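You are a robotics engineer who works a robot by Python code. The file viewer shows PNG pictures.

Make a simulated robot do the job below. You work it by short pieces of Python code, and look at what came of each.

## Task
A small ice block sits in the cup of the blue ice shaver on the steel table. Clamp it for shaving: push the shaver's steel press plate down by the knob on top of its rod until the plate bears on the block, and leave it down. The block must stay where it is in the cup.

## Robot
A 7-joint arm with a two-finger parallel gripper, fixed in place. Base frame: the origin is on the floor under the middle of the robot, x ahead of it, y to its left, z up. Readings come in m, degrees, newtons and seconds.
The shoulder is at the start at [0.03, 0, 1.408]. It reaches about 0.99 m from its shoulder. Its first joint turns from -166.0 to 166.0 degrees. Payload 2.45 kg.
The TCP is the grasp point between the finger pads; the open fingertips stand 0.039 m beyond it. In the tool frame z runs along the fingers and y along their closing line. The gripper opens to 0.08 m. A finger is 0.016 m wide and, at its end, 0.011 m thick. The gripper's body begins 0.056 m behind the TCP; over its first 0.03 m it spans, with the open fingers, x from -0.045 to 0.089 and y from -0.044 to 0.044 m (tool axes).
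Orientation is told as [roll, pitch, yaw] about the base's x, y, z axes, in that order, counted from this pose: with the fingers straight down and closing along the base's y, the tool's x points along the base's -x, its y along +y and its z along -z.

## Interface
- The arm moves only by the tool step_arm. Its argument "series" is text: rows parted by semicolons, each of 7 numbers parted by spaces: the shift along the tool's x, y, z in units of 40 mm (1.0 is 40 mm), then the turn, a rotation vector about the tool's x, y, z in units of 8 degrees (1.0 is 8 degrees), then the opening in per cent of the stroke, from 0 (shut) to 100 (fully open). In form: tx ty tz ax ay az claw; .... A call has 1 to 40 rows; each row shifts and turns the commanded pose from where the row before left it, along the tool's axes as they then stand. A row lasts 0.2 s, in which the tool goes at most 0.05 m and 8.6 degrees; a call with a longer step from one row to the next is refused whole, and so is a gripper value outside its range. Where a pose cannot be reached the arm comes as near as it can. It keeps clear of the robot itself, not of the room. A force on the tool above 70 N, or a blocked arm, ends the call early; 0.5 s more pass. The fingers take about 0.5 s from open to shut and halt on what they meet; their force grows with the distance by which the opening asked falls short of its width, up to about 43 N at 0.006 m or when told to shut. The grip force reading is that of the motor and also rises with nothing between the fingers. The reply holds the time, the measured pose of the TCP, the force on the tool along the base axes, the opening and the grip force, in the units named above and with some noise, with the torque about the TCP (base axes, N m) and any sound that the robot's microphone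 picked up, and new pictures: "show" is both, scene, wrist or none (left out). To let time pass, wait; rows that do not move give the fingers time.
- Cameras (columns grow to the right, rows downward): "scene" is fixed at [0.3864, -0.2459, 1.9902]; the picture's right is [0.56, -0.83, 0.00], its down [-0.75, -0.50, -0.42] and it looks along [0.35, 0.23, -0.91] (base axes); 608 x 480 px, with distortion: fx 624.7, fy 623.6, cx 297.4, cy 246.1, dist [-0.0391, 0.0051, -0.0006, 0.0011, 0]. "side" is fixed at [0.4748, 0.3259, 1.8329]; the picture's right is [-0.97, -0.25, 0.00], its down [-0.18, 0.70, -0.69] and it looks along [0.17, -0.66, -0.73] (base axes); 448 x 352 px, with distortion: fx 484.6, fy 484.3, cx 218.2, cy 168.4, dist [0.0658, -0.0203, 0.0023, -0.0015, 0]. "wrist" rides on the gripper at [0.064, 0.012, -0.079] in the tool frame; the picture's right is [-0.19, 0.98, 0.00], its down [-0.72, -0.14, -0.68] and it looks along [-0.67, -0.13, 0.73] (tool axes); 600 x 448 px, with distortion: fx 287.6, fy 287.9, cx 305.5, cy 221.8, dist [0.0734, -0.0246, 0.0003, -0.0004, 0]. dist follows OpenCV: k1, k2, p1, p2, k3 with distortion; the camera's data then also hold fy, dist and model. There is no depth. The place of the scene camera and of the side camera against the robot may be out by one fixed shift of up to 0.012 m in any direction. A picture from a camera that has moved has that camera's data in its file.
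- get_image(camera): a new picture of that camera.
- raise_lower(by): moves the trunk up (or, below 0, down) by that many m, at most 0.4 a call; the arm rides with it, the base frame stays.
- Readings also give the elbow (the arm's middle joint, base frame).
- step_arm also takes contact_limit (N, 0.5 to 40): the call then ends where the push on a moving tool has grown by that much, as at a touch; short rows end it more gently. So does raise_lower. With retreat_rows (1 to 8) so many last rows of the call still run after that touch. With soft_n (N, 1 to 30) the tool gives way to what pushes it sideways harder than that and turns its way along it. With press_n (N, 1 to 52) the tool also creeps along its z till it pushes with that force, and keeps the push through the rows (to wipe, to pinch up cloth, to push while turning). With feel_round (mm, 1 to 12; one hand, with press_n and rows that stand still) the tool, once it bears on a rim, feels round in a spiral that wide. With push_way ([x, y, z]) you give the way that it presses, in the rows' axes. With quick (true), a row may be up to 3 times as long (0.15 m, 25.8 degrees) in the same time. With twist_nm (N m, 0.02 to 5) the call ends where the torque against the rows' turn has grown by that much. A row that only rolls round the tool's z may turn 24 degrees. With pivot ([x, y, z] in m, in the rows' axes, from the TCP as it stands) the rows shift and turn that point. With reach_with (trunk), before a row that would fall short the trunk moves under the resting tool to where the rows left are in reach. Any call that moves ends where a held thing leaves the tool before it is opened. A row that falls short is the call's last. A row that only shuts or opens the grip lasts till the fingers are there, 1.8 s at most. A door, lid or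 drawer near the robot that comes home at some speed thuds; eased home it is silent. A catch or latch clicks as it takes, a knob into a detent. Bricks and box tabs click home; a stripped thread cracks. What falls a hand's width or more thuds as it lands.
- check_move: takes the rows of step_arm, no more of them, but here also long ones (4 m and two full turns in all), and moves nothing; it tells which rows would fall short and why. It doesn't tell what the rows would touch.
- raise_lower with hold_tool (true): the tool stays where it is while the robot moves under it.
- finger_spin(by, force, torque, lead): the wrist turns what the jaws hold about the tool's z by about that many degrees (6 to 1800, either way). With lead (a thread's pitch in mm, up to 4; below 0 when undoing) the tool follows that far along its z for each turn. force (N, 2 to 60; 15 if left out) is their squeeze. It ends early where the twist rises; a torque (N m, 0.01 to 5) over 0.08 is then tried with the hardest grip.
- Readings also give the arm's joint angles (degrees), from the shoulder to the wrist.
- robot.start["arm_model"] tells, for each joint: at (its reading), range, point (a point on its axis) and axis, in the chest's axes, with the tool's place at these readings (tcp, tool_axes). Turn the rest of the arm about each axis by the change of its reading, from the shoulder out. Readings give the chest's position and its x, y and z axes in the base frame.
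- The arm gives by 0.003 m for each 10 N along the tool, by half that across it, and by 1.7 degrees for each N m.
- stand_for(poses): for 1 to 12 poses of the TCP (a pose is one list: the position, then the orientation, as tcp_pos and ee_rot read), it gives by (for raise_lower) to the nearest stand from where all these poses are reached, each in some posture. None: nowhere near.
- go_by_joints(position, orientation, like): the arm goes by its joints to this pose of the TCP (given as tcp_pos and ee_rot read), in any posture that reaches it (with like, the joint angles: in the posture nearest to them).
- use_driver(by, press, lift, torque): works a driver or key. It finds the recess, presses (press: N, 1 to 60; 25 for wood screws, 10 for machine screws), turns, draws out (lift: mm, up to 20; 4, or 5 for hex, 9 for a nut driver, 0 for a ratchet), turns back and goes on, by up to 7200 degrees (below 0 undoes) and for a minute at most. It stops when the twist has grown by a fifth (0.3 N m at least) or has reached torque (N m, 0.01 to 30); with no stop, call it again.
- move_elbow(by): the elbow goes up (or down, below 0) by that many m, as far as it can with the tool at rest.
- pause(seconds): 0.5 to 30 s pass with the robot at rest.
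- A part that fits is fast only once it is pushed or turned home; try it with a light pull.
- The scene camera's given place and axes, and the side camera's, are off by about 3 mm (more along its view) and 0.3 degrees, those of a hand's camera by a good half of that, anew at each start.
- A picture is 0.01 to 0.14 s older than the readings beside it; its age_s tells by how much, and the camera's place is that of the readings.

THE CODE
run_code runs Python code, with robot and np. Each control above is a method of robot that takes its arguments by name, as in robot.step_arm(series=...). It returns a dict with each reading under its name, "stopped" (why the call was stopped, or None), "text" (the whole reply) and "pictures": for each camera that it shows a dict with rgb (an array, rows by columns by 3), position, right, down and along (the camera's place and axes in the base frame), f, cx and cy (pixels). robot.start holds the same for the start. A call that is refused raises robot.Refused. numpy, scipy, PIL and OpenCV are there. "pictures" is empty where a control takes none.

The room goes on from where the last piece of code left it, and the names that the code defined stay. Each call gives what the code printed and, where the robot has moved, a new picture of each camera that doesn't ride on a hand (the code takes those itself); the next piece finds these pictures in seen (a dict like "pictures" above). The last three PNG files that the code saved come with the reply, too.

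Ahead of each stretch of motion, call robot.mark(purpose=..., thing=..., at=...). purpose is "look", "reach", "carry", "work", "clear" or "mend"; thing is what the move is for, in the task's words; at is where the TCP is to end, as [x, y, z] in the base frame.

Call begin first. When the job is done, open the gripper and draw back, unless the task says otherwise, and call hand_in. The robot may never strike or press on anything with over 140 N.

Request:
begin()

```text
The code runs in /workdir/runs/start0.
time: 0.0
tcp_pos: [0.3934, -0.2614, 1.4618]
ee_rot: [-0.1, 0.0, 0.0]
wrist_force: [-0.4, 0.9, -0.1]
wrist_torque: [0.0, -0.02, -0.01]
grip_width: 0.08
gripper_force: 0.0
joint angles: [34.3, 8.2, -1.6, 109.4, 0.2, 62.4, -36.0]
elbow: [0.1108, -0.0572, 1.8015]
trunk travel left (down, up): [-0.436, 0.104]
chest position: [-0.0001, 0.0013, 1.4079]
chest axes: [[1.0, 0.0002, -0.0003], [-0.0002, 1.0, 0.0], [0.0003, 0.0, 1.0]]
at 0 s; pictures: scene, side
```

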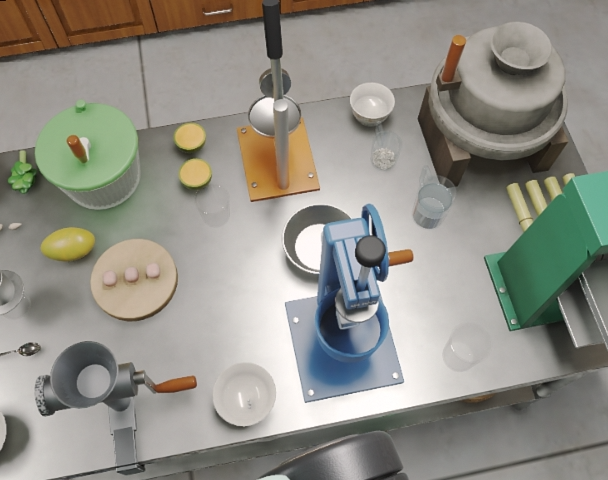

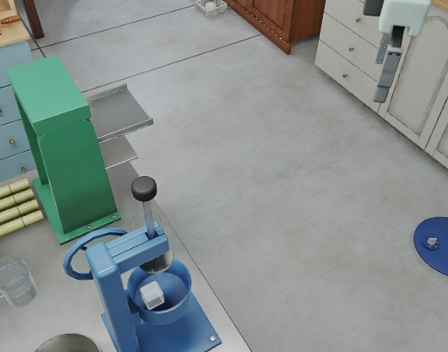

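```python
from PIL import Image
import cv2
print(robot.start.keys())
print(robot.start['arm_model'])
P={}
for c in ['scene','side','wrist']:
    r=robot.get_image(camera=c)
    P[c]=r['pictures'][c]
    print(c,{k:v for k,v in P[c].items() if k!='rgb'})
def crop(p,box,s,name):
    im=Image.fromarray(p['rgb']).crop(box)
    im=im.resize((im.width*s,im.height*s),Image.BICUBIC); im.save(name)
crop(P['scene'],(280,190,430,400),5,'a.png')
crop(P['side'],(60,160,230,352),5,'b.png')
crop(P['wrist'],(0,0,600,448),2,'c.png')
```

```text
dict_keys(['stopped', 'text', 'time', 'tcp_pos', 'ee_rot', 'wrist_force', 'wrist_torque', 'grip_width', 'gripper_force', 'joint angles', 'elbow', 'trunk travel left (down, up)', 'chest position', 'chest axes', 'pictures', 'arm_model'])
{'at': [34.34, 8.22, -1.57, 109.39, 0.25, 62.4, -36.02], 'range': [[-164.0, 164.0], [-84.0, 118.0], [-147.0, 147.0], [2.0, 147.0], [-164.0, 164.0], [-115.0, 115.0], [-172.0, 172.0]], 'point': [[0.0297, 0.0, -0.1728], [0.0296, 0.0001, 0.0003], [0.044, -0.0098, 0.1207], [0.1091, -0.0556, 0.3961], [0.2099, -0.1287, 0.3757], [0.3924, -0.2613, 0.2577], [0.3924, -0.2613, 0.1877]], 'axis': [[0.0003, 0.0, -1.0], [0.5642, 0.8257, 0.0001], [0.1178, -0.0806, 0.9898], [0.5863, 0.8101, -0.0038], [0.7169, -0.5211, -0.4631], [0.588, 0.8089, 0.0], [0.0003, -0.0001, -1.0]], 'slides': [False, False, False, False, False, False, False], 'tcp': [0.3925, -0.2614, 0.0541], 'tool_axes': [[-1.0, -0.0001, -0.0003], [-0.0001, 1.0, -0.0001], [0.0003, -0.0001, -1.0]]}
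scene {'position': array([ 0.3864, -0.2459,  1.9902]), 'right': array([ 0.5558, -0.8313,  0.    ]), 'down': array([-0.7534, -0.5036, -0.4228]), 'along': array([ 0.3515,  0.235 , -0.9062]), 'f': 624.7, 'cx': 297.4, 'cy': 246.1, 'fy': 623.6, 'dist': array([-0.0391,  0.0051, -0.0006,  0.0011,  0.    ]), 'model': 'radial', 'age_s': 0.046}
side {'position': array([0.4748, 0.3259, 1.8329]), 'right': array([-0.9681, -0.2507,  0.    ]), 'down': array([-0.1825,  0.7048, -0.6855]), 'along': array([ 0.1719, -0.6636, -0.728 ]), 'f': 484.6, 'cx': 218.2, 'cy': 168.4, 'fy': 484.3, 'dist': array([ 0.0658, -0.0203,  0.0023, -0.0015,  0.    ]), 'model': 'radial', 'age_s': 0.032}
wrist {'position': array([ 0.3308, -0.2505,  1.5399]), 'right': array([0.1917, 0.9814, 0.0016]), 'down': array([ 0.7172, -0.1413,  0.6823]), 'along': array([ 0.6699, -0.1296, -0.7311]), 'f': 287.6, 'cx': 305.5, 'cy': 221.8, 'fy': 287.9, 'dist': array([ 0.0734, -0.0246,  0.0003, -0.0004,  0.    ]), 'model': 'radial', 'age_s': 0.015}
at 0 s; pictures: a.png, b.png, c.png
```

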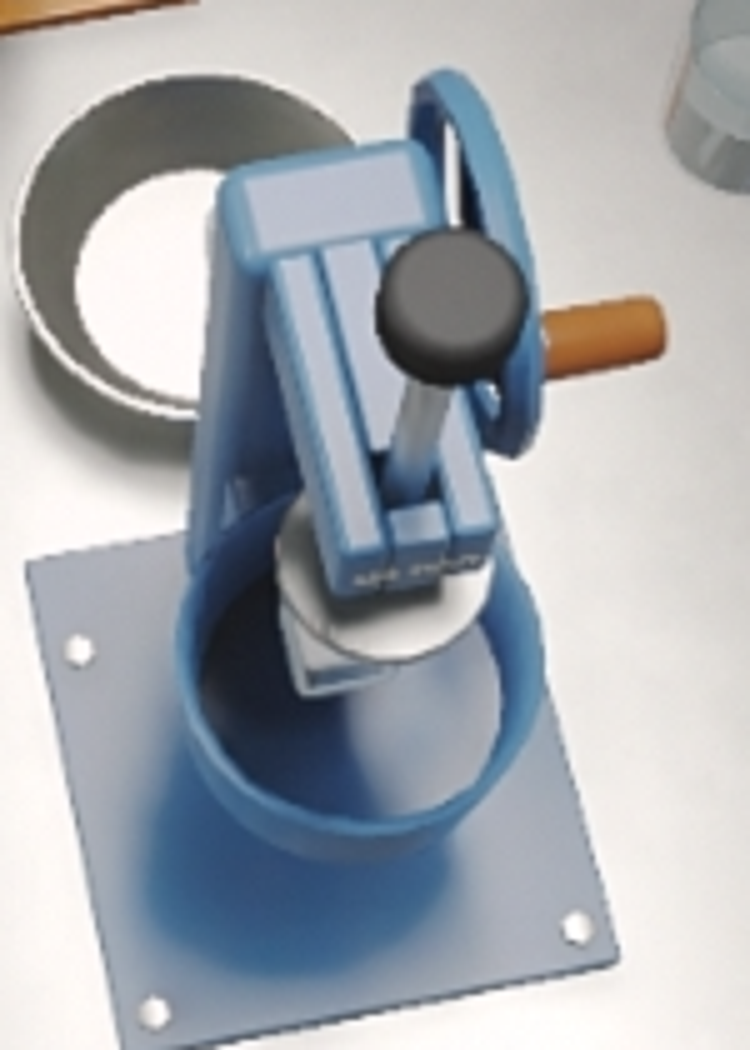

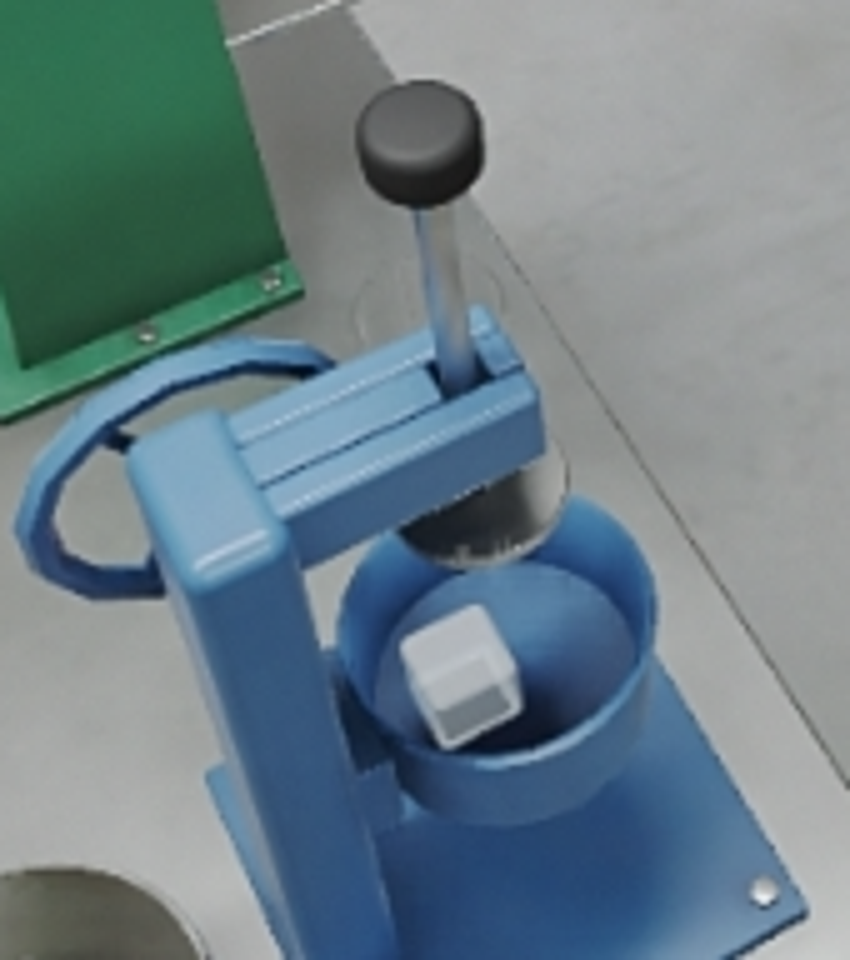

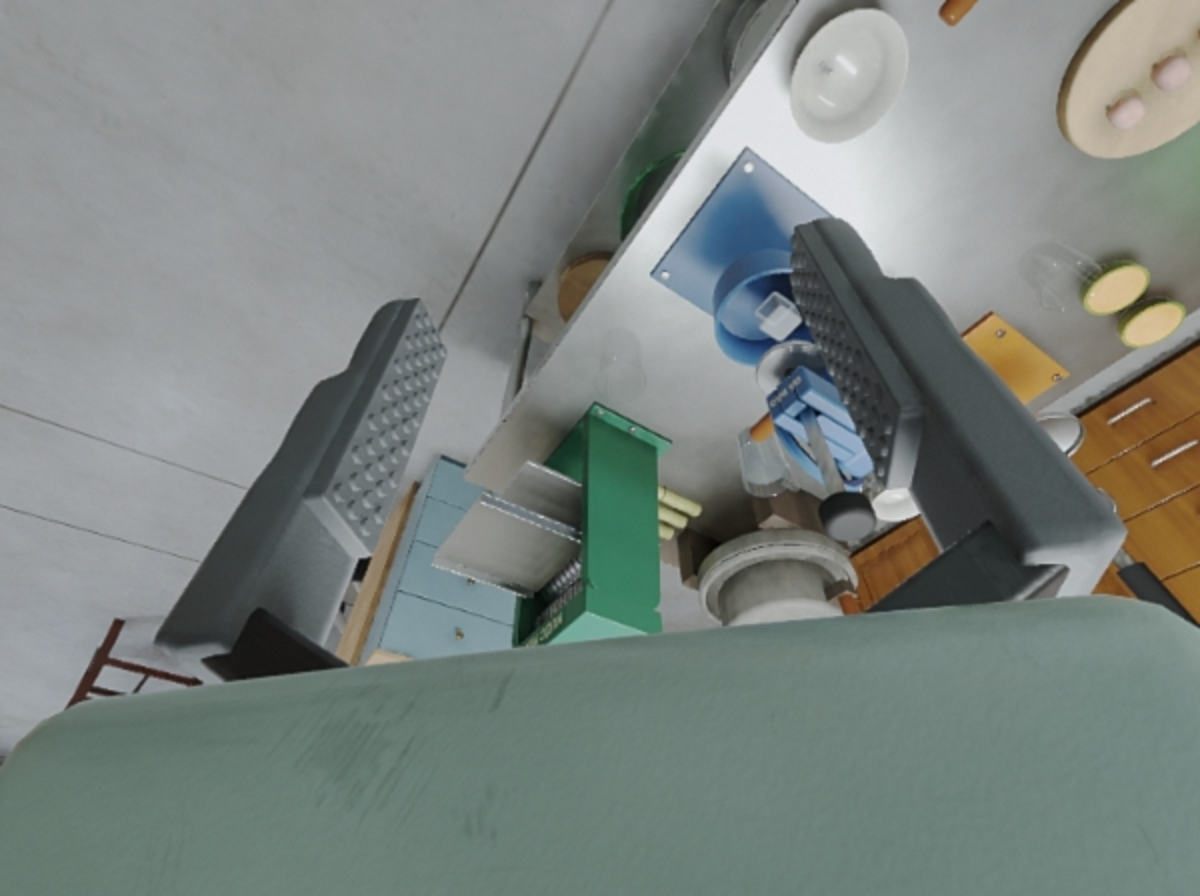

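```python
def ray(p,u,v):
    K=np.array([[p['f'],0,p['cx']],[0,p['fy'],p['cy']],[0,0,1]])
    x,y=cv2.undistortPoints(np.array([[[u,v]]],float),K,p['dist'])[0,0]
    d=p['right']*x+p['down']*y+p['along']
    return np.array(p['position']),d/np.linalg.norm(d)
def proj(p,X):
    d=np.array(X)-p['position']; q=np.array([d@p['right'],d@p['down'],d@p['along']])
    K=np.array([[p['f'],0,p['cx']],[0,p['fy'],p['cy']],[0,0,1]])
    return cv2.projectPoints(q[None],np.zeros(3),np.zeros(3),K,p['dist'])[0][0,0]
def tri(rs):
    A=sum(np.eye(3)-np.outer(d,d) for o,d in rs); b=sum((np.eye(3)-np.outer(d,d))@o for o,d in rs)
    X=np.linalg.solve(A,b)
    return X.round(4),[round(np.linalg.norm(np.cross(X-o,d)),4) for o,d in rs]
sc=lambda x,y: ray(P['scene'],280+(x+.5)/5-.5,190+(y+.5)/5-.5)
si=lambda x,y: ray(P['side'],60+(x+.5)/5-.5,160+(y+.5)/5-.5)
wr=lambda x,y: ray(P['wrist'],(x+.5)/2-.5,(y+.5)/2-.5)
print('knob',tri([sc(452,306),si(421,144)]),tri([sc(452,306),si(421,144),wr(847,516)]), tri([si(421,144),wr(847,516)]),tri([sc(452,306),wr(847,516)]))
print('rod base',tri([sc(410,487),si(458,385)]))
print('plate',tri([sc(383,560),si(483,495)]))
print('bolt',tri([sc(153,1012),si(764,890),wr(748,167)]))
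print('cup rim',tri([sc(360,660),si(498,625)]))
print('block',tri([si(462,676),wr(778,316)]))
crop(P['wrist'],(330,100,470,290),6,'c.png')
```

```text
knob (array([ 0.719 , -0.1361,  1.2479]), [np.float64(0.0022), np.float64(0.0022)]) (array([ 0.7191, -0.1362,  1.2438]), [np.float64(0.0038), np.float64(0.0022), np.float64(0.0035)]) (array([ 0.7165, -0.1365,  1.244 ]), [np.float64(0.002), np.float64(0.002)]) (array([ 0.7278, -0.1329,  1.2332]), [np.float64(0.0011), np.float64(0.0011)])
rod base (array([ 0.7207, -0.1367,  1.1149]), [np.float64(0.0022), np.float64(0.0022)])
plate (array([ 0.7181, -0.1343,  1.0494]), [np.float64(0.0037), np.float64(0.0037)])
bolt (array([ 0.6066, -0.1284,  0.7777]), [np.float64(0.0051), np.float64(0.0015), np.float64(0.0042)])
cup rim (array([ 0.7196, -0.1353,  0.9503]), [np.float64(0.0017), np.float64(0.0017)])
block (array([ 0.7304, -0.1226,  0.922 ]), [np.float64(0.002), np.float64(0.002)])
at 0 s; pictures: c.png
```

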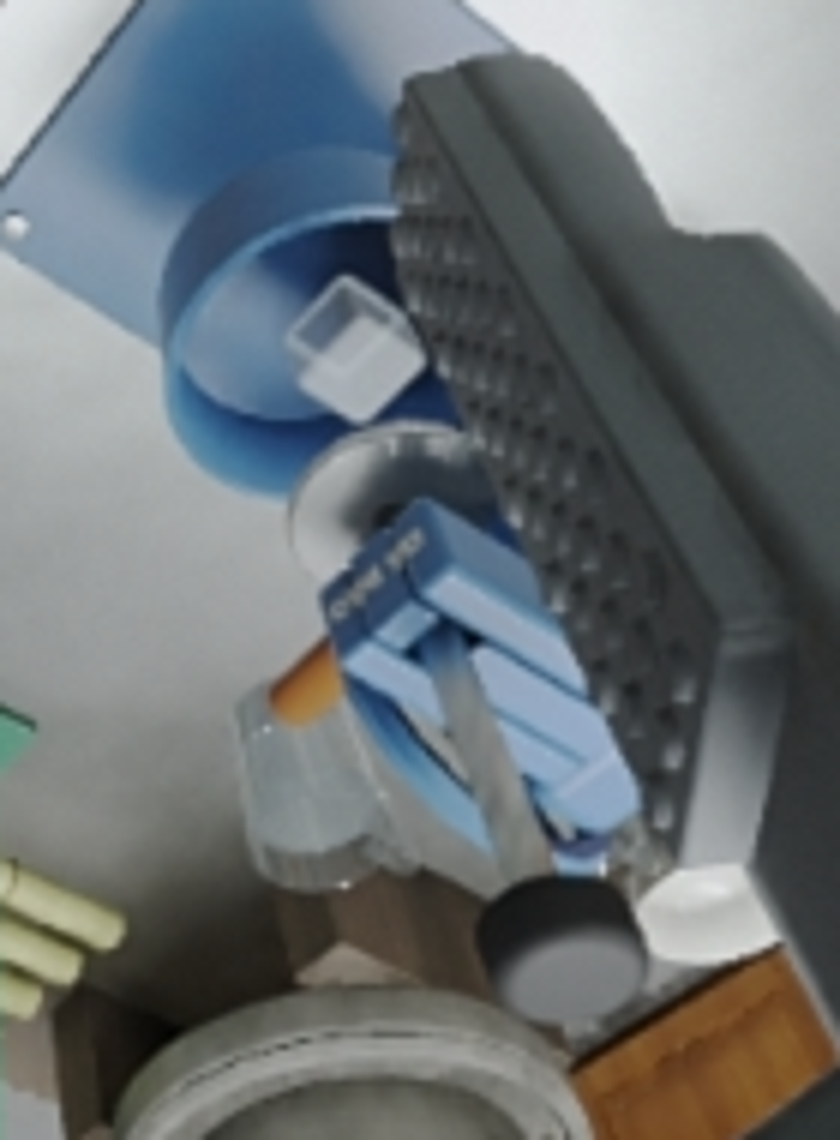

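```python
from scipy.spatial.transform import Rotation as Ro
R0=np.diag([-1.,1,-1])
def rows_from(pts,claws):
    out=[]
    for a,b,c in zip(pts[:-1],pts[1:],claws):
        d=R0.T@(np.array(b)-np.array(a))/0.04
        out.append(f"{d[0]:.4f} {d[1]:.4f} {d[2]:.4f} 0 0 0 {c:.0f}")
    return "; ".join(out)
p0=np.array(robot.start['tcp_pos']); p1=np.array([0.719,-0.136,1.345])
n=13
t=np.linspace(0,1,n+1); s=t*t*(3-2*t)
ctrl=np.array([0.62,-0.174,1.43])
pts=[(1-u)**2*p0+2*u*(1-u)*ctrl+u*u*p1 for u in s]
print(np.linalg.norm(np.diff(pts,axis=0),axis=1).round(3))
claws=np.clip(np.linspace(90,-30,n),0,100)
ser=rows_from(pts,claws)
ck=robot.check_move(series=ser+"; 0 0 2 0 0 0 0; 0 0 2.3 0 0 0 0"); print(ck['text'])
```

```text
[0.008 0.022 0.033 0.04  0.044 0.044 0.042 0.039 0.033 0.027 0.021 0.013
 0.005]
every row is in reach
at 0 s; pictures: scene, side
```

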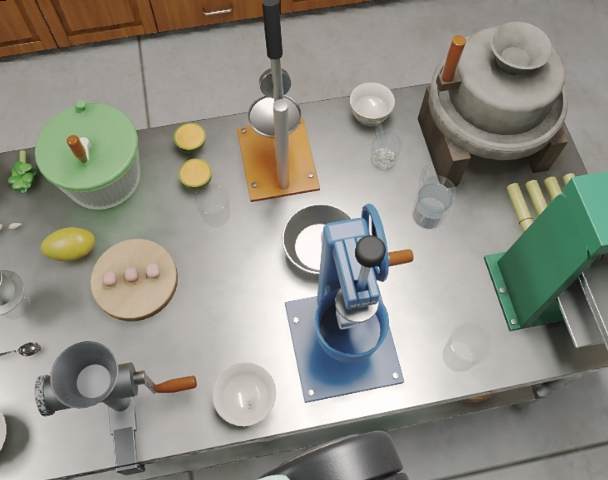

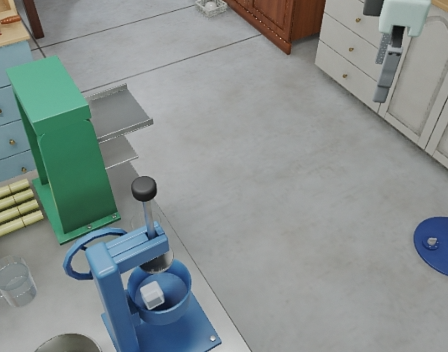

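```python
robot.mark(purpose="reach",thing="knob on top of the ice shaver's rod",at=p1.tolist())
r=robot.step_arm(series=ser,show="both"); print(r['text'])
Q={c:robot.get_image(camera=c)['pictures'][c] for c in ['scene','side','wrist']}
crop(Q['side'],(60,60,230,352),4,'b.png')
crop(Q['wrist'],(0,0,600,448),2,'c.png')
```

```text
time: 4.0
tcp_pos: [0.7193, -0.1358, 1.346]
ee_rot: [0.0, 0.2, 0.0]
wrist_force: [-1.2, -0.3, -0.8]
wrist_torque: [0.0, 0.01, -0.01]
grip_width: 0.0
gripper_force: 41.9
joint angles: [12.6, 50.0, 3.0, 59.7, -2.6, 70.5, -9.8]
elbow: [0.3598, -0.0722, 1.6389]
joints allow a turn about the tool's z of: [200.0, -180.0]
trunk travel left (down, up): [-0.436, 0.104]
chest position: [-0.0, 0.0013, 1.4079]
chest axes: [[1.0, 0.0002, -0.0004], [-0.0002, 1.0, 0.0], [0.0004, 0.0, 1.0]]
at 4 s; pictures: scene, side, b.png, c.png
```

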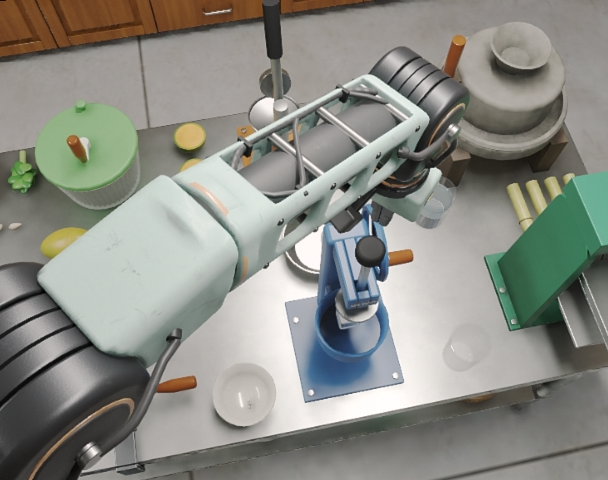

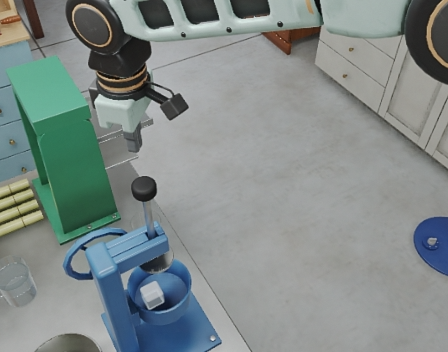

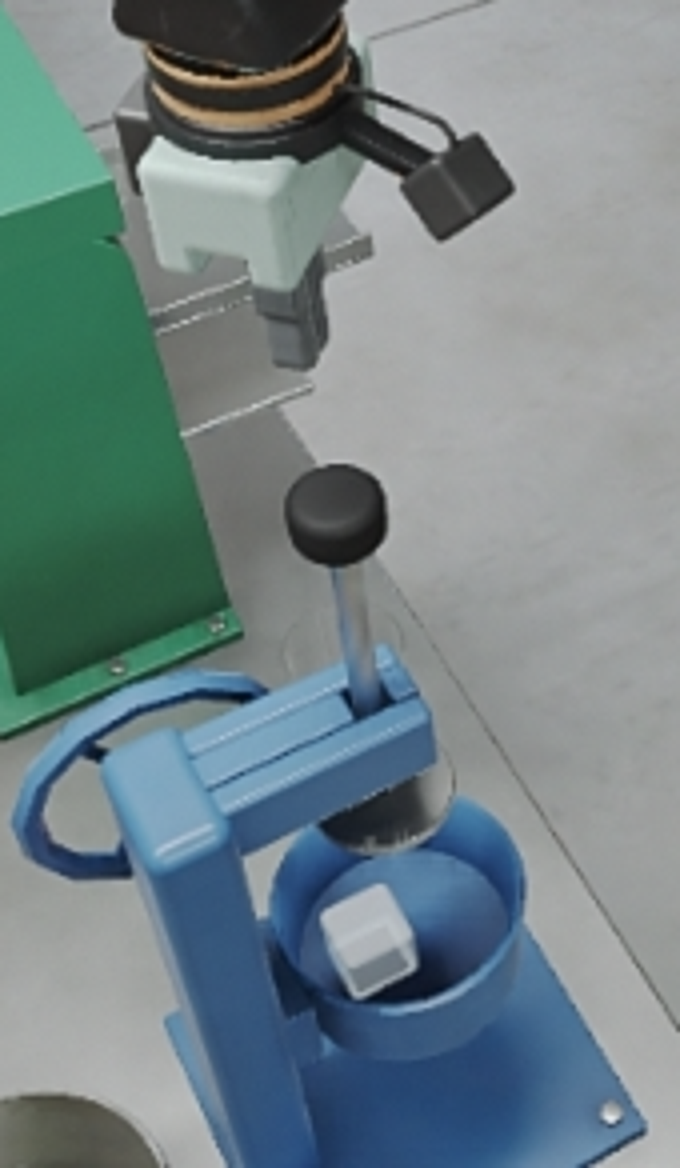

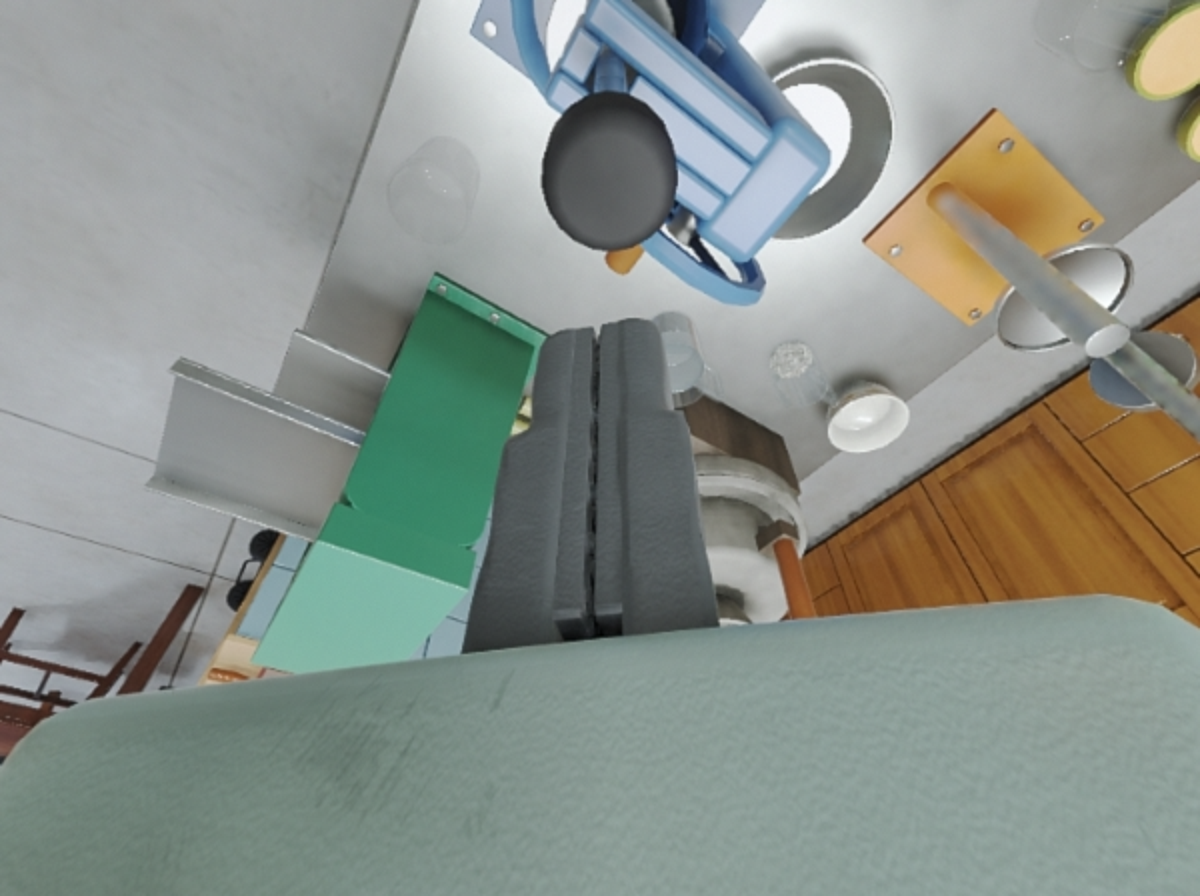

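```python
wq=lambda x,y: ray(Q['wrist'],(x+.5)/2-.5,(y+.5)/2-.5)
print(tri([wq(609,172),wr(847,516)]))
print(tri([wq(609,172),si(421,144)]))
print(tri([wq(609,172),wr(847,516),si(421,144),sc(452,306)]))
a=wq(542,176)[1];b=wq(677,176)[1];print(np.arccos(a@b), Q['wrist']['position'])
print('tip in side',(proj(Q['side'],[0.7193,-0.1358,1.346-0.039])-[60,60])*4, (proj(Q['side'],[0.7193,-0.1248,1.346-0.039])-[60,60])*4)
print('tip in wrist',proj(Q['wrist'],[0.7193-0.005,-0.1358,1.346-0.039])*2)
# block's top corners, side + first wrist picture
w6=lambda x,y: ray(P['wrist'],330+(x+.5)/6-.5,100+(y+.5)/6-.5)
print('block top',tri([si(453,645),w6(362,368)]))
crop(P['side'],(125,245,200,330),12,'b.png')
```

```text
(array([ 0.7137, -0.1363,  1.244 ]), [np.float64(0.0004), np.float64(0.0004)])
(array([ 0.7152, -0.1363,  1.2464]), [np.float64(0.002), np.float64(0.002)])
(array([ 0.7172, -0.1363,  1.2446]), [np.float64(0.0034), np.float64(0.0029), np.float64(0.0013), np.float64(0.0052)])
0.20940618524232305 [ 0.6573 -0.1245  1.4243]
tip in side [311.39190486 408.43911946] [300.68954472 428.98212819]
tip in wrist [611.33291319 272.82394011]
block top (array([ 0.7312, -0.1244,  0.9396]), [np.float64(0.0047), np.float64(0.0047)])
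at 4 s; pictures: b.png
```

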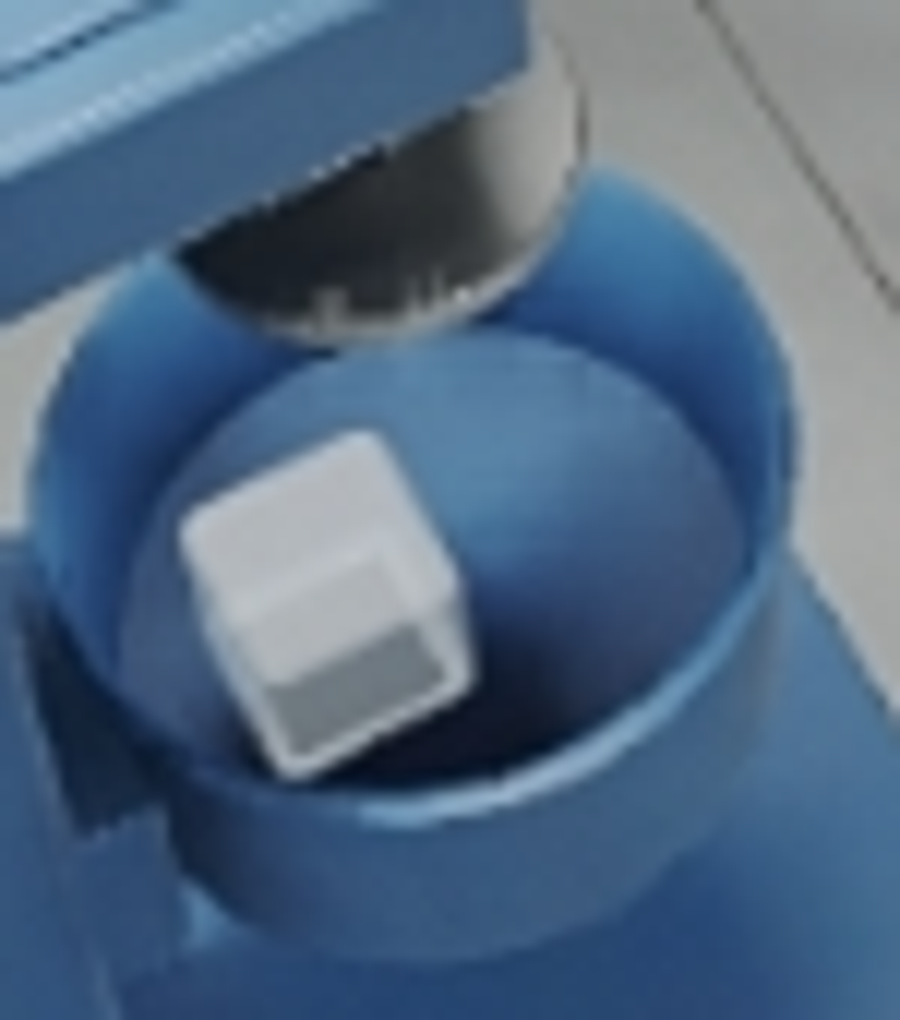

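```python
for dz in [0.01,0.015,0.02,0.025,0.03,0.039]:
    print(dz,(proj(Q['side'],[0.7193,-0.1248,1.346-dz])-[60,60])*4,proj(Q['wrist'],[0.7193-0.007,-0.1358,1.346-dz])*2)
print((proj(Q['side'],[0.7137,-0.1363,1.244])-[60,60])*4)
```

```text
0.01 [290.68771265 373.92475552] [608.93415423 338.40064825]
0.015 [292.45789051 383.65249927] [609.05814019 323.55733394]
0.02 [294.20860087 393.28025994] [609.1736201  309.67298277]
0.025 [295.94017734 402.80966364] [609.281467  296.6550203]
0.03 [297.65294581 412.24229979] [609.3824352  284.42281606]
0.039 [300.68954472 428.98212819] [609.54888254 264.16499644]
[344.00110349 519.5507976 ]
at 4 s; pictures: none, as the robot has not moved
```

```python
p2=np.array([0.7138,-0.1363,1.281])
robot.mark(purpose="reach",thing="knob on top of the ice shaver's rod",at=p2.tolist())
t=np.linspace(0,1,6); s=t*t*(3-2*t)
r=robot.step_arm(series=rows_from([p1+(p2-p1)*u for u in s],[0]*5)); print(r['text'])
f0=np.array(r['wrist_force'])
if r['stopped'] is None and np.linalg.norm(f0)<4:
    p3=np.array([0.7138,-0.1363,1.185])
    robot.mark(purpose="work",thing="knob: push the press plate down onto the ice block",at=[0.7138,-0.1363,1.165])
    r=robot.step_arm(series=rows_from(np.linspace(p2,p3,21),[0]*20),contact_limit=25); print(r['text'])
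Q={c:robot.get_image(camera=c)['pictures'][c] for c in ['scene','side','wrist']}
crop(Q['side'],(60,130,230,352),5,'b.png')
crop(Q['wrist'],(0,0,600,448),2,'c.png')
```

```text
time: 5.4
tcp_pos: [0.7128, -0.1359, 1.2809]
ee_rot: [0.0, 0.2, 0.0]
wrist_force: [0.1, -0.1, -0.8]
wrist_torque: [0.01, -0.01, -0.02]
grip_width: 0.0
gripper_force: 42.5
joint angles: [12.7, 52.6, 2.8, 64.9, -2.6, 62.7, -9.7]
elbow: [0.3674, -0.0744, 1.6233]
joints allow a turn about the tool's z of: [210.0, -180.0]
trunk travel left (down, up): [-0.436, 0.104]
chest position: [0.0001, 0.0013, 1.4079]
chest axes: [[1.0, 0.0002, -0.0004], [-0.0002, 1.0, 0.0], [0.0004, 0.0, 1.0]]
time: 9.9
tcp_pos: [0.7127, -0.1372, 1.1854]
ee_rot: [0.0, 0.1, 0.0]
wrist_force: [-0.9, 0.9, 2.2]
wrist_torque: [-0.04, 0.02, -0.01]
grip_width: 0.0
gripper_force: 38.1
joint angles: [12.6, 59.9, 2.5, 66.1, -2.8, 54.2, -9.7]
elbow: [0.3929, -0.08, 1.575]
joints allow a turn about the tool's z of: [210.0, -190.0]
trunk travel left (down, up): [-0.436, 0.104]
chest position: [-0.0002, 0.0014, 1.4079]
chest axes: [[1.0, -0.0001, -0.0002], [0.0001, 1.0, 0.0], [0.0002, 0.0, 1.0]]
at 10 s; pictures: scene, side, b.png, c.png
```

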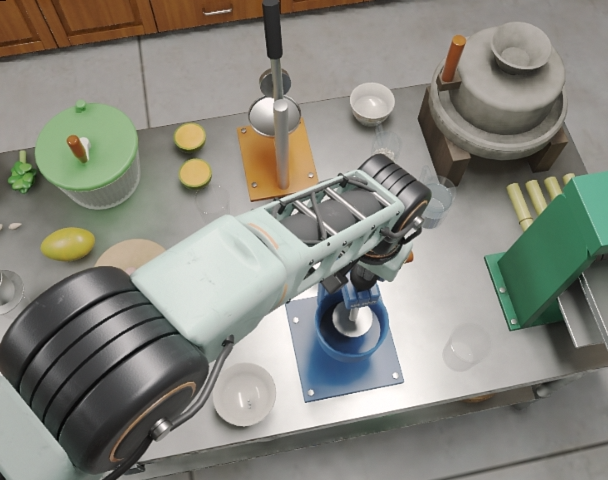

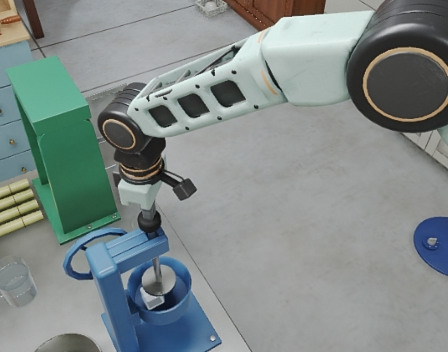

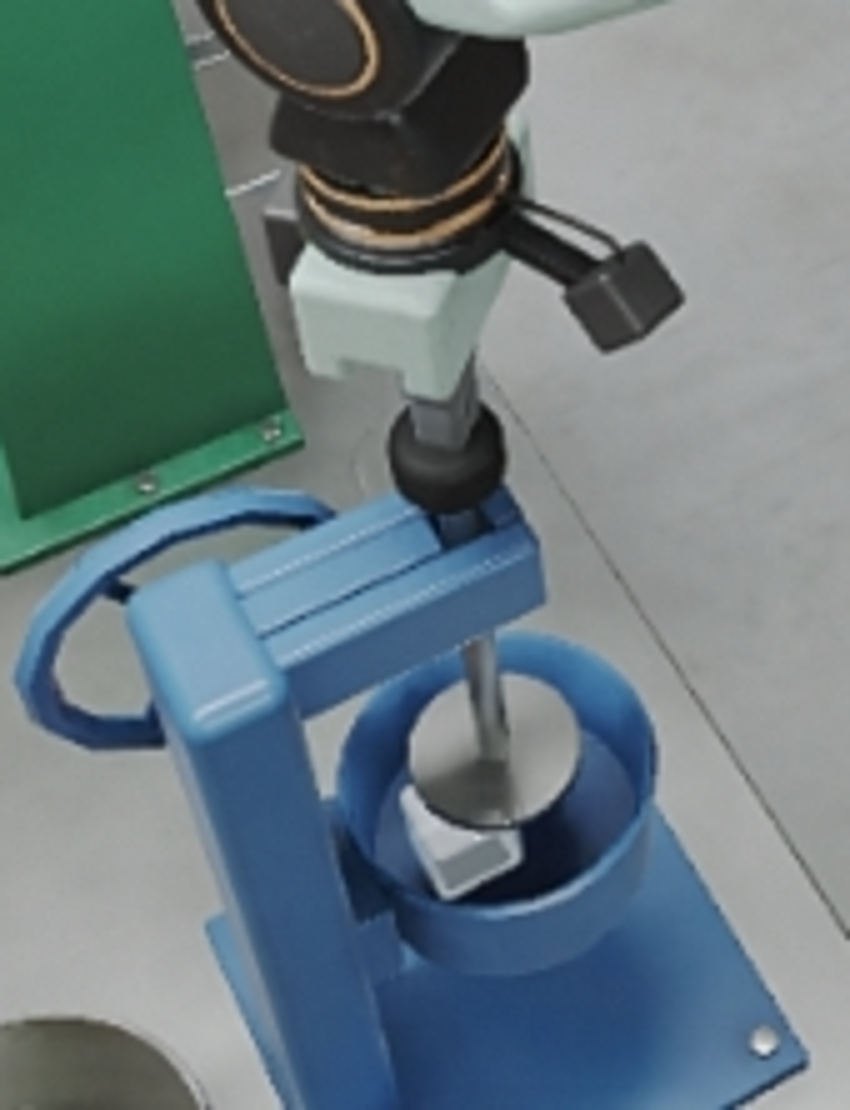

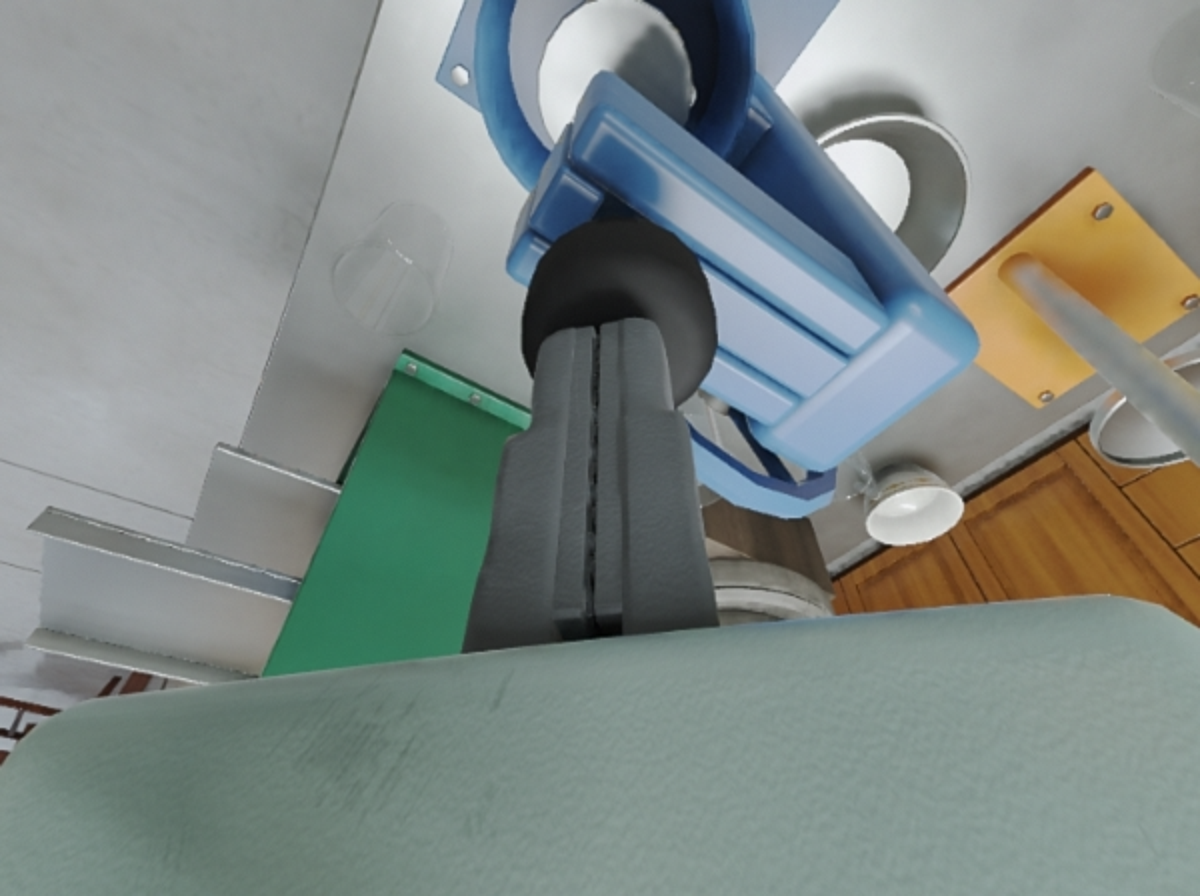

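```python
p4=np.array([0.7138,-0.1363,1.145])
r=robot.step_arm(series=rows_from(np.linspace(p3,p4,21),[0]*20),contact_limit=8); print(r['text'])
Q={c:robot.get_image(camera=c)['pictures'][c] for c in ['scene','side','wrist']}
crop(Q['side'],(60,130,230,352),5,'a.png')
crop(Q['side'],(125,245,200,330),12,'b.png')
crop(Q['wrist'],(0,0,600,448),2,'c.png')
```

```text
time: 13.1
tcp_pos: [0.7129, -0.1371, 1.1656]
ee_rot: [0.0, 0.1, 0.0]
wrist_force: [-0.9, -0.5, 3.0]
wrist_torque: [0.0, -0.03, 0.0]
grip_width: 0.0
gripper_force: 38.5
joint angles: [12.5, 61.6, 2.4, 65.8, -2.8, 52.8, -9.7]
elbow: [0.3962, -0.0815, 1.5677]
joints allow a turn about the tool's z of: [210.0, -190.0]
trunk travel left (down, up): [-0.437, 0.103]
chest position: [-0.0003, 0.0013, 1.4078]
chest axes: [[1.0, -0.0001, -0.0001], [0.0001, 1.0, 0.0], [0.0001, 0.0, 1.0]]
stopped in row 14: the force on the tool changed by as much as was asked; the commanded pose now lies on the row's line, as far along as the tool got
at 13 s; pictures: scene, side, a.png, b.png, c.png
```

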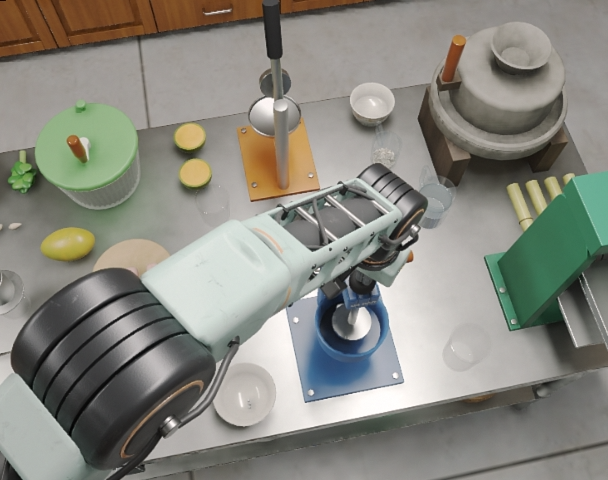

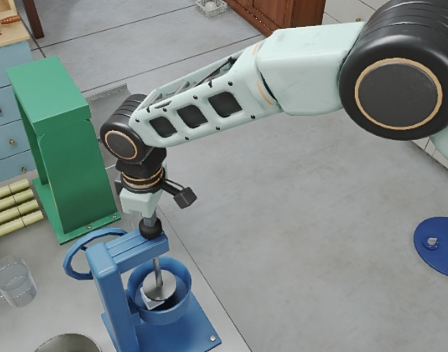

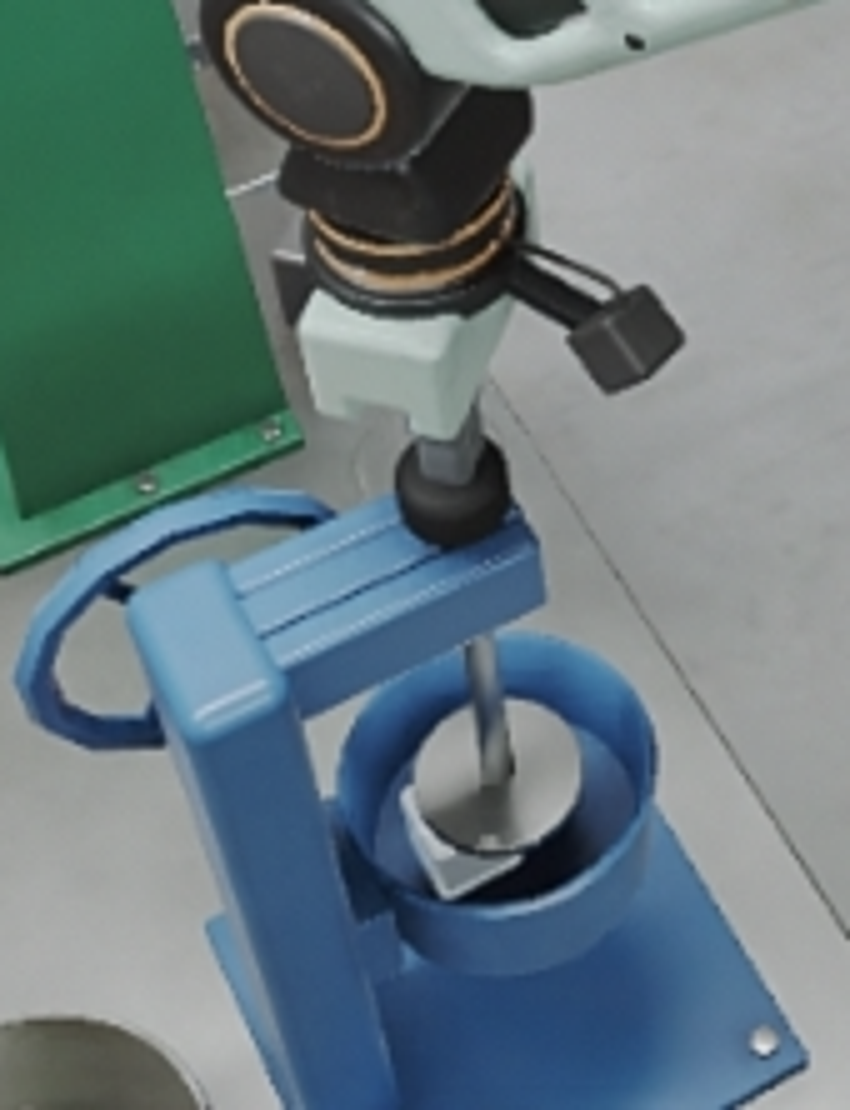

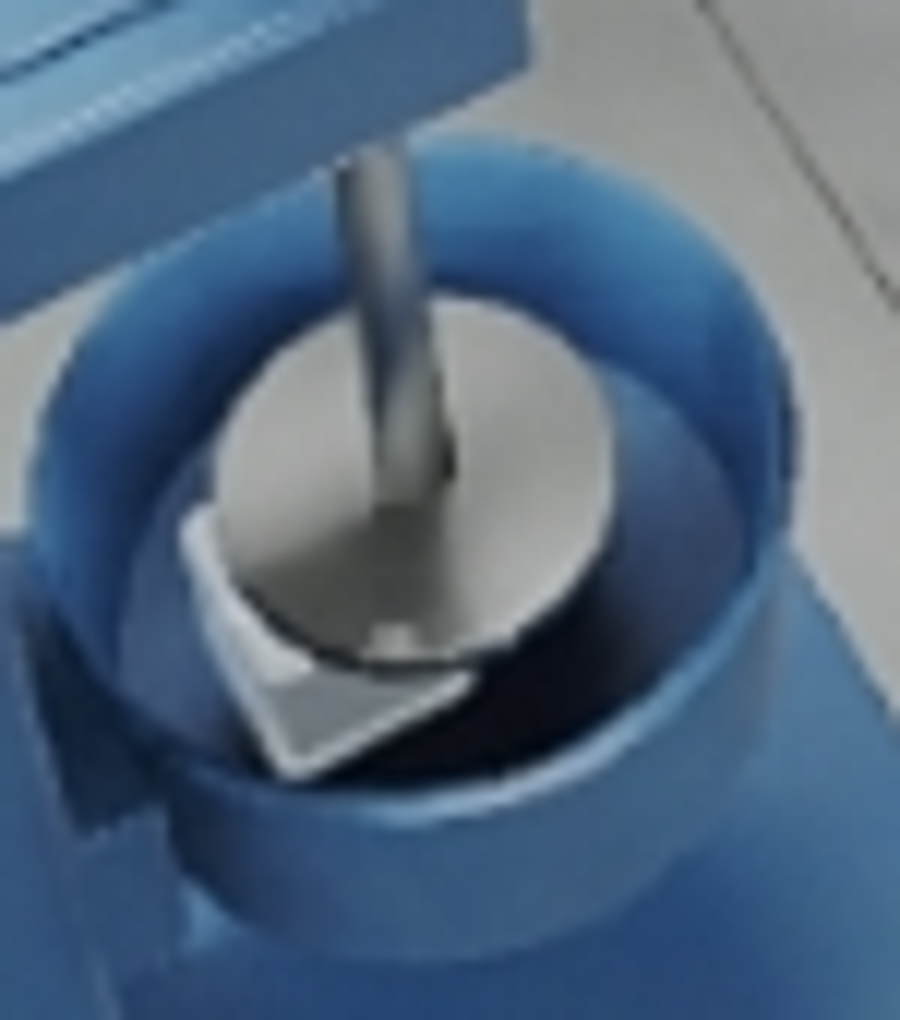

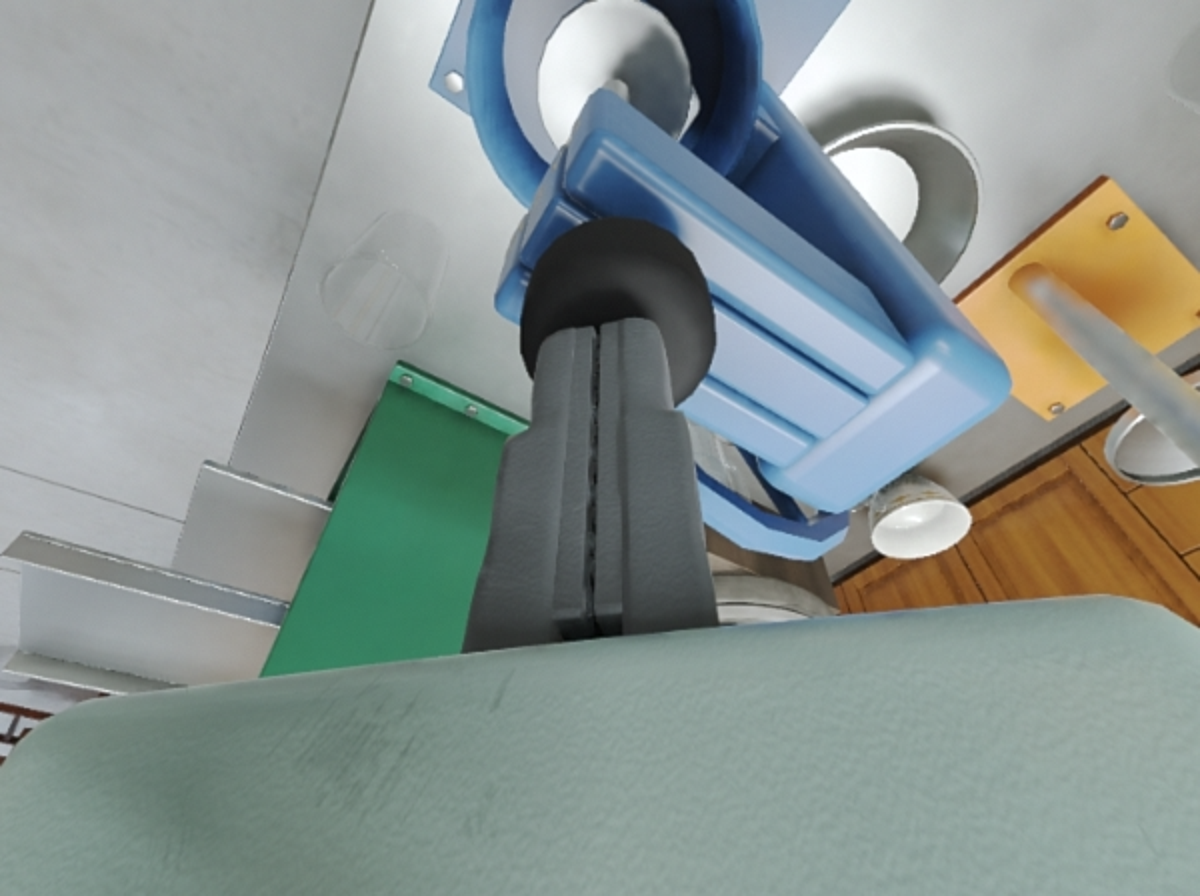

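```python
r=robot.step_arm(series="0 0 0.05 0 0 0 0; 0 0 0.05 0 0 0 0; 0 0 0 0 0 0 0"); print(r['text'])
Q={c:robot.get_image(camera=c)['pictures'][c] for c in ['side']}
crop(Q['side'],(125,245,200,330),12,'b.png')
```

```text
time: 13.8
tcp_pos: [0.7129, -0.1371, 1.1656]
ee_rot: [-0.1, 0.0, 0.1]
wrist_force: [-1.8, 1.9, 7.8]
wrist_torque: [0.02, 0.01, -0.02]
grip_width: 0.0
gripper_force: 38.4
joint angles: [12.5, 61.6, 2.4, 65.8, -2.8, 52.7, -9.7]
elbow: [0.3962, -0.0815, 1.5677]
joints allow a turn about the tool's z of: [210.0, -190.0]
trunk travel left (down, up): [-0.437, 0.103]
chest position: [-0.0006, 0.0013, 1.4069]
chest axes: [[1.0, -0.0001, 0.0003], [0.0001, 1.0, -0.0001], [-0.0003, 0.0001, 1.0]]
at 14 s; pictures: scene, side, b.png
```

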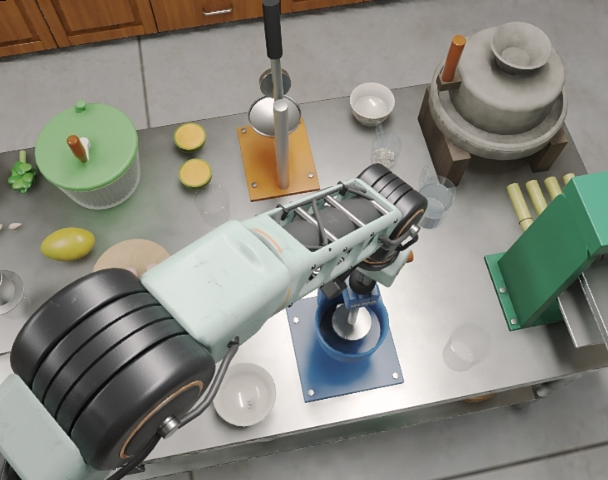

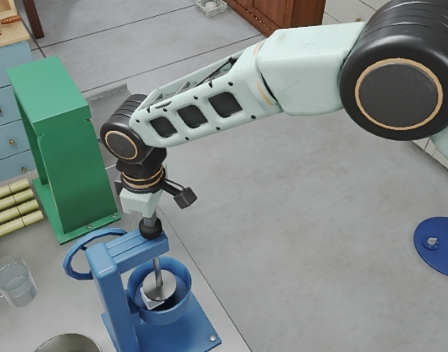

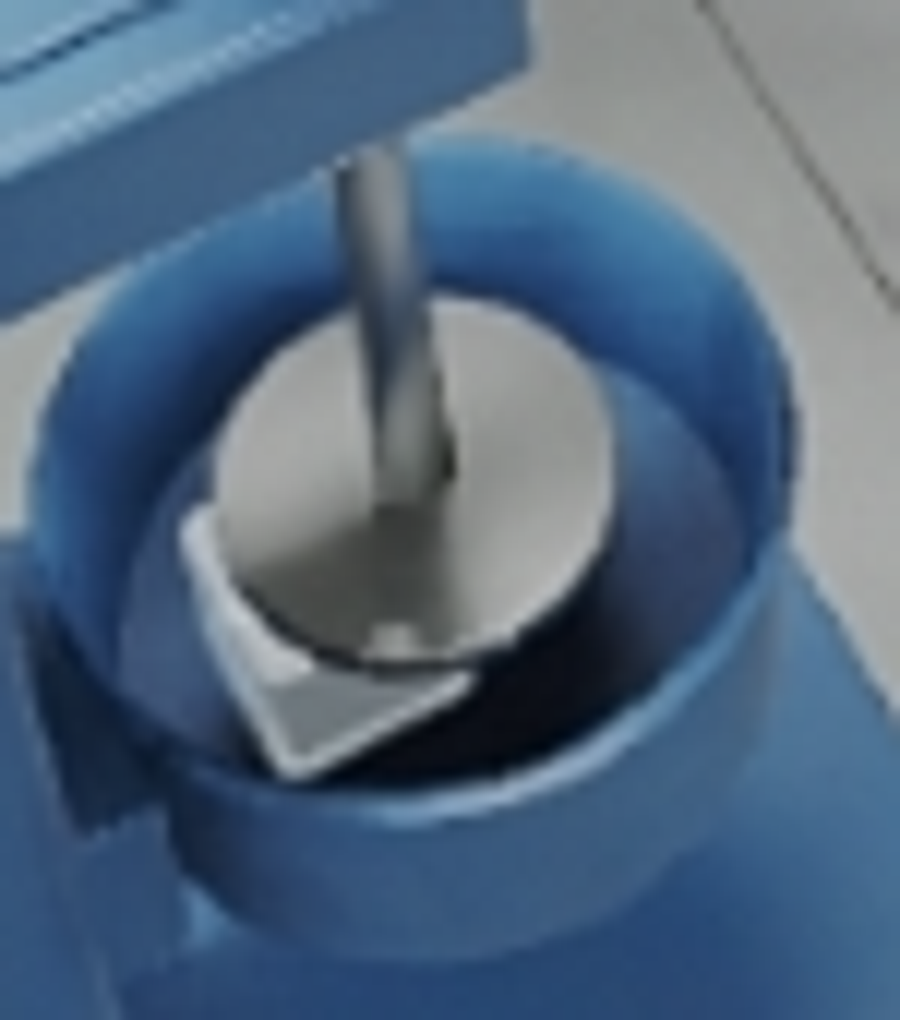

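```python
a=np.array([0.7135,-0.1365,1.162]); b=np.array([0.65,-0.15,1.34]); c=np.array([0.7135,-0.1365,1.31])
n=10; t=np.linspace(0,1,n+1); s=t*t*(3-2*t)
pts=[(1-u)**2*a+2*u*(1-u)*c+u*u*b for u in s]
robot.mark(purpose="clear",thing="knob of the ice shaver",at=b.tolist())
r=robot.step_arm(series=rows_from(pts,[0,0,0,20,45,70,100,100,100,100])); print(r['text'])
Z={c:robot.get_image(camera=c)['pictures'][c] for c in ['scene','side','wrist']}
crop(Z['side'],(60,130,230,352),5,'a.png')
crop(Z['side'],(125,245,200,330),12,'b.png')
crop(Z['wrist'],(0,0,600,448),2,'c.png')
```

```text
time: 16.3
tcp_pos: [0.6509, -0.1495, 1.3393]
ee_rot: [-0.2, -0.3, 0.0]
wrist_force: [-0.5, 0.0, -0.2]
wrist_torque: [-0.02, -0.01, 0.02]
grip_width: 0.0796
gripper_force: 0.0
joint angles: [15.2, 40.1, 2.7, 79.3, -2.1, 60.5, -12.1]
elbow: [0.3121, -0.0744, 1.6943]
joints allow a turn about the tool's z of: [220.0, -190.0]
trunk travel left (down, up): [-0.437, 0.103]
chest position: [0.0018, -0.0006, 1.4082]
chest axes: [[1.0, -0.0001, -0.0003], [0.0001, 1.0, 0.0], [0.0003, 0.0, 1.0]]
at 16 s; pictures: scene, side, a.png, b.png, c.png
```

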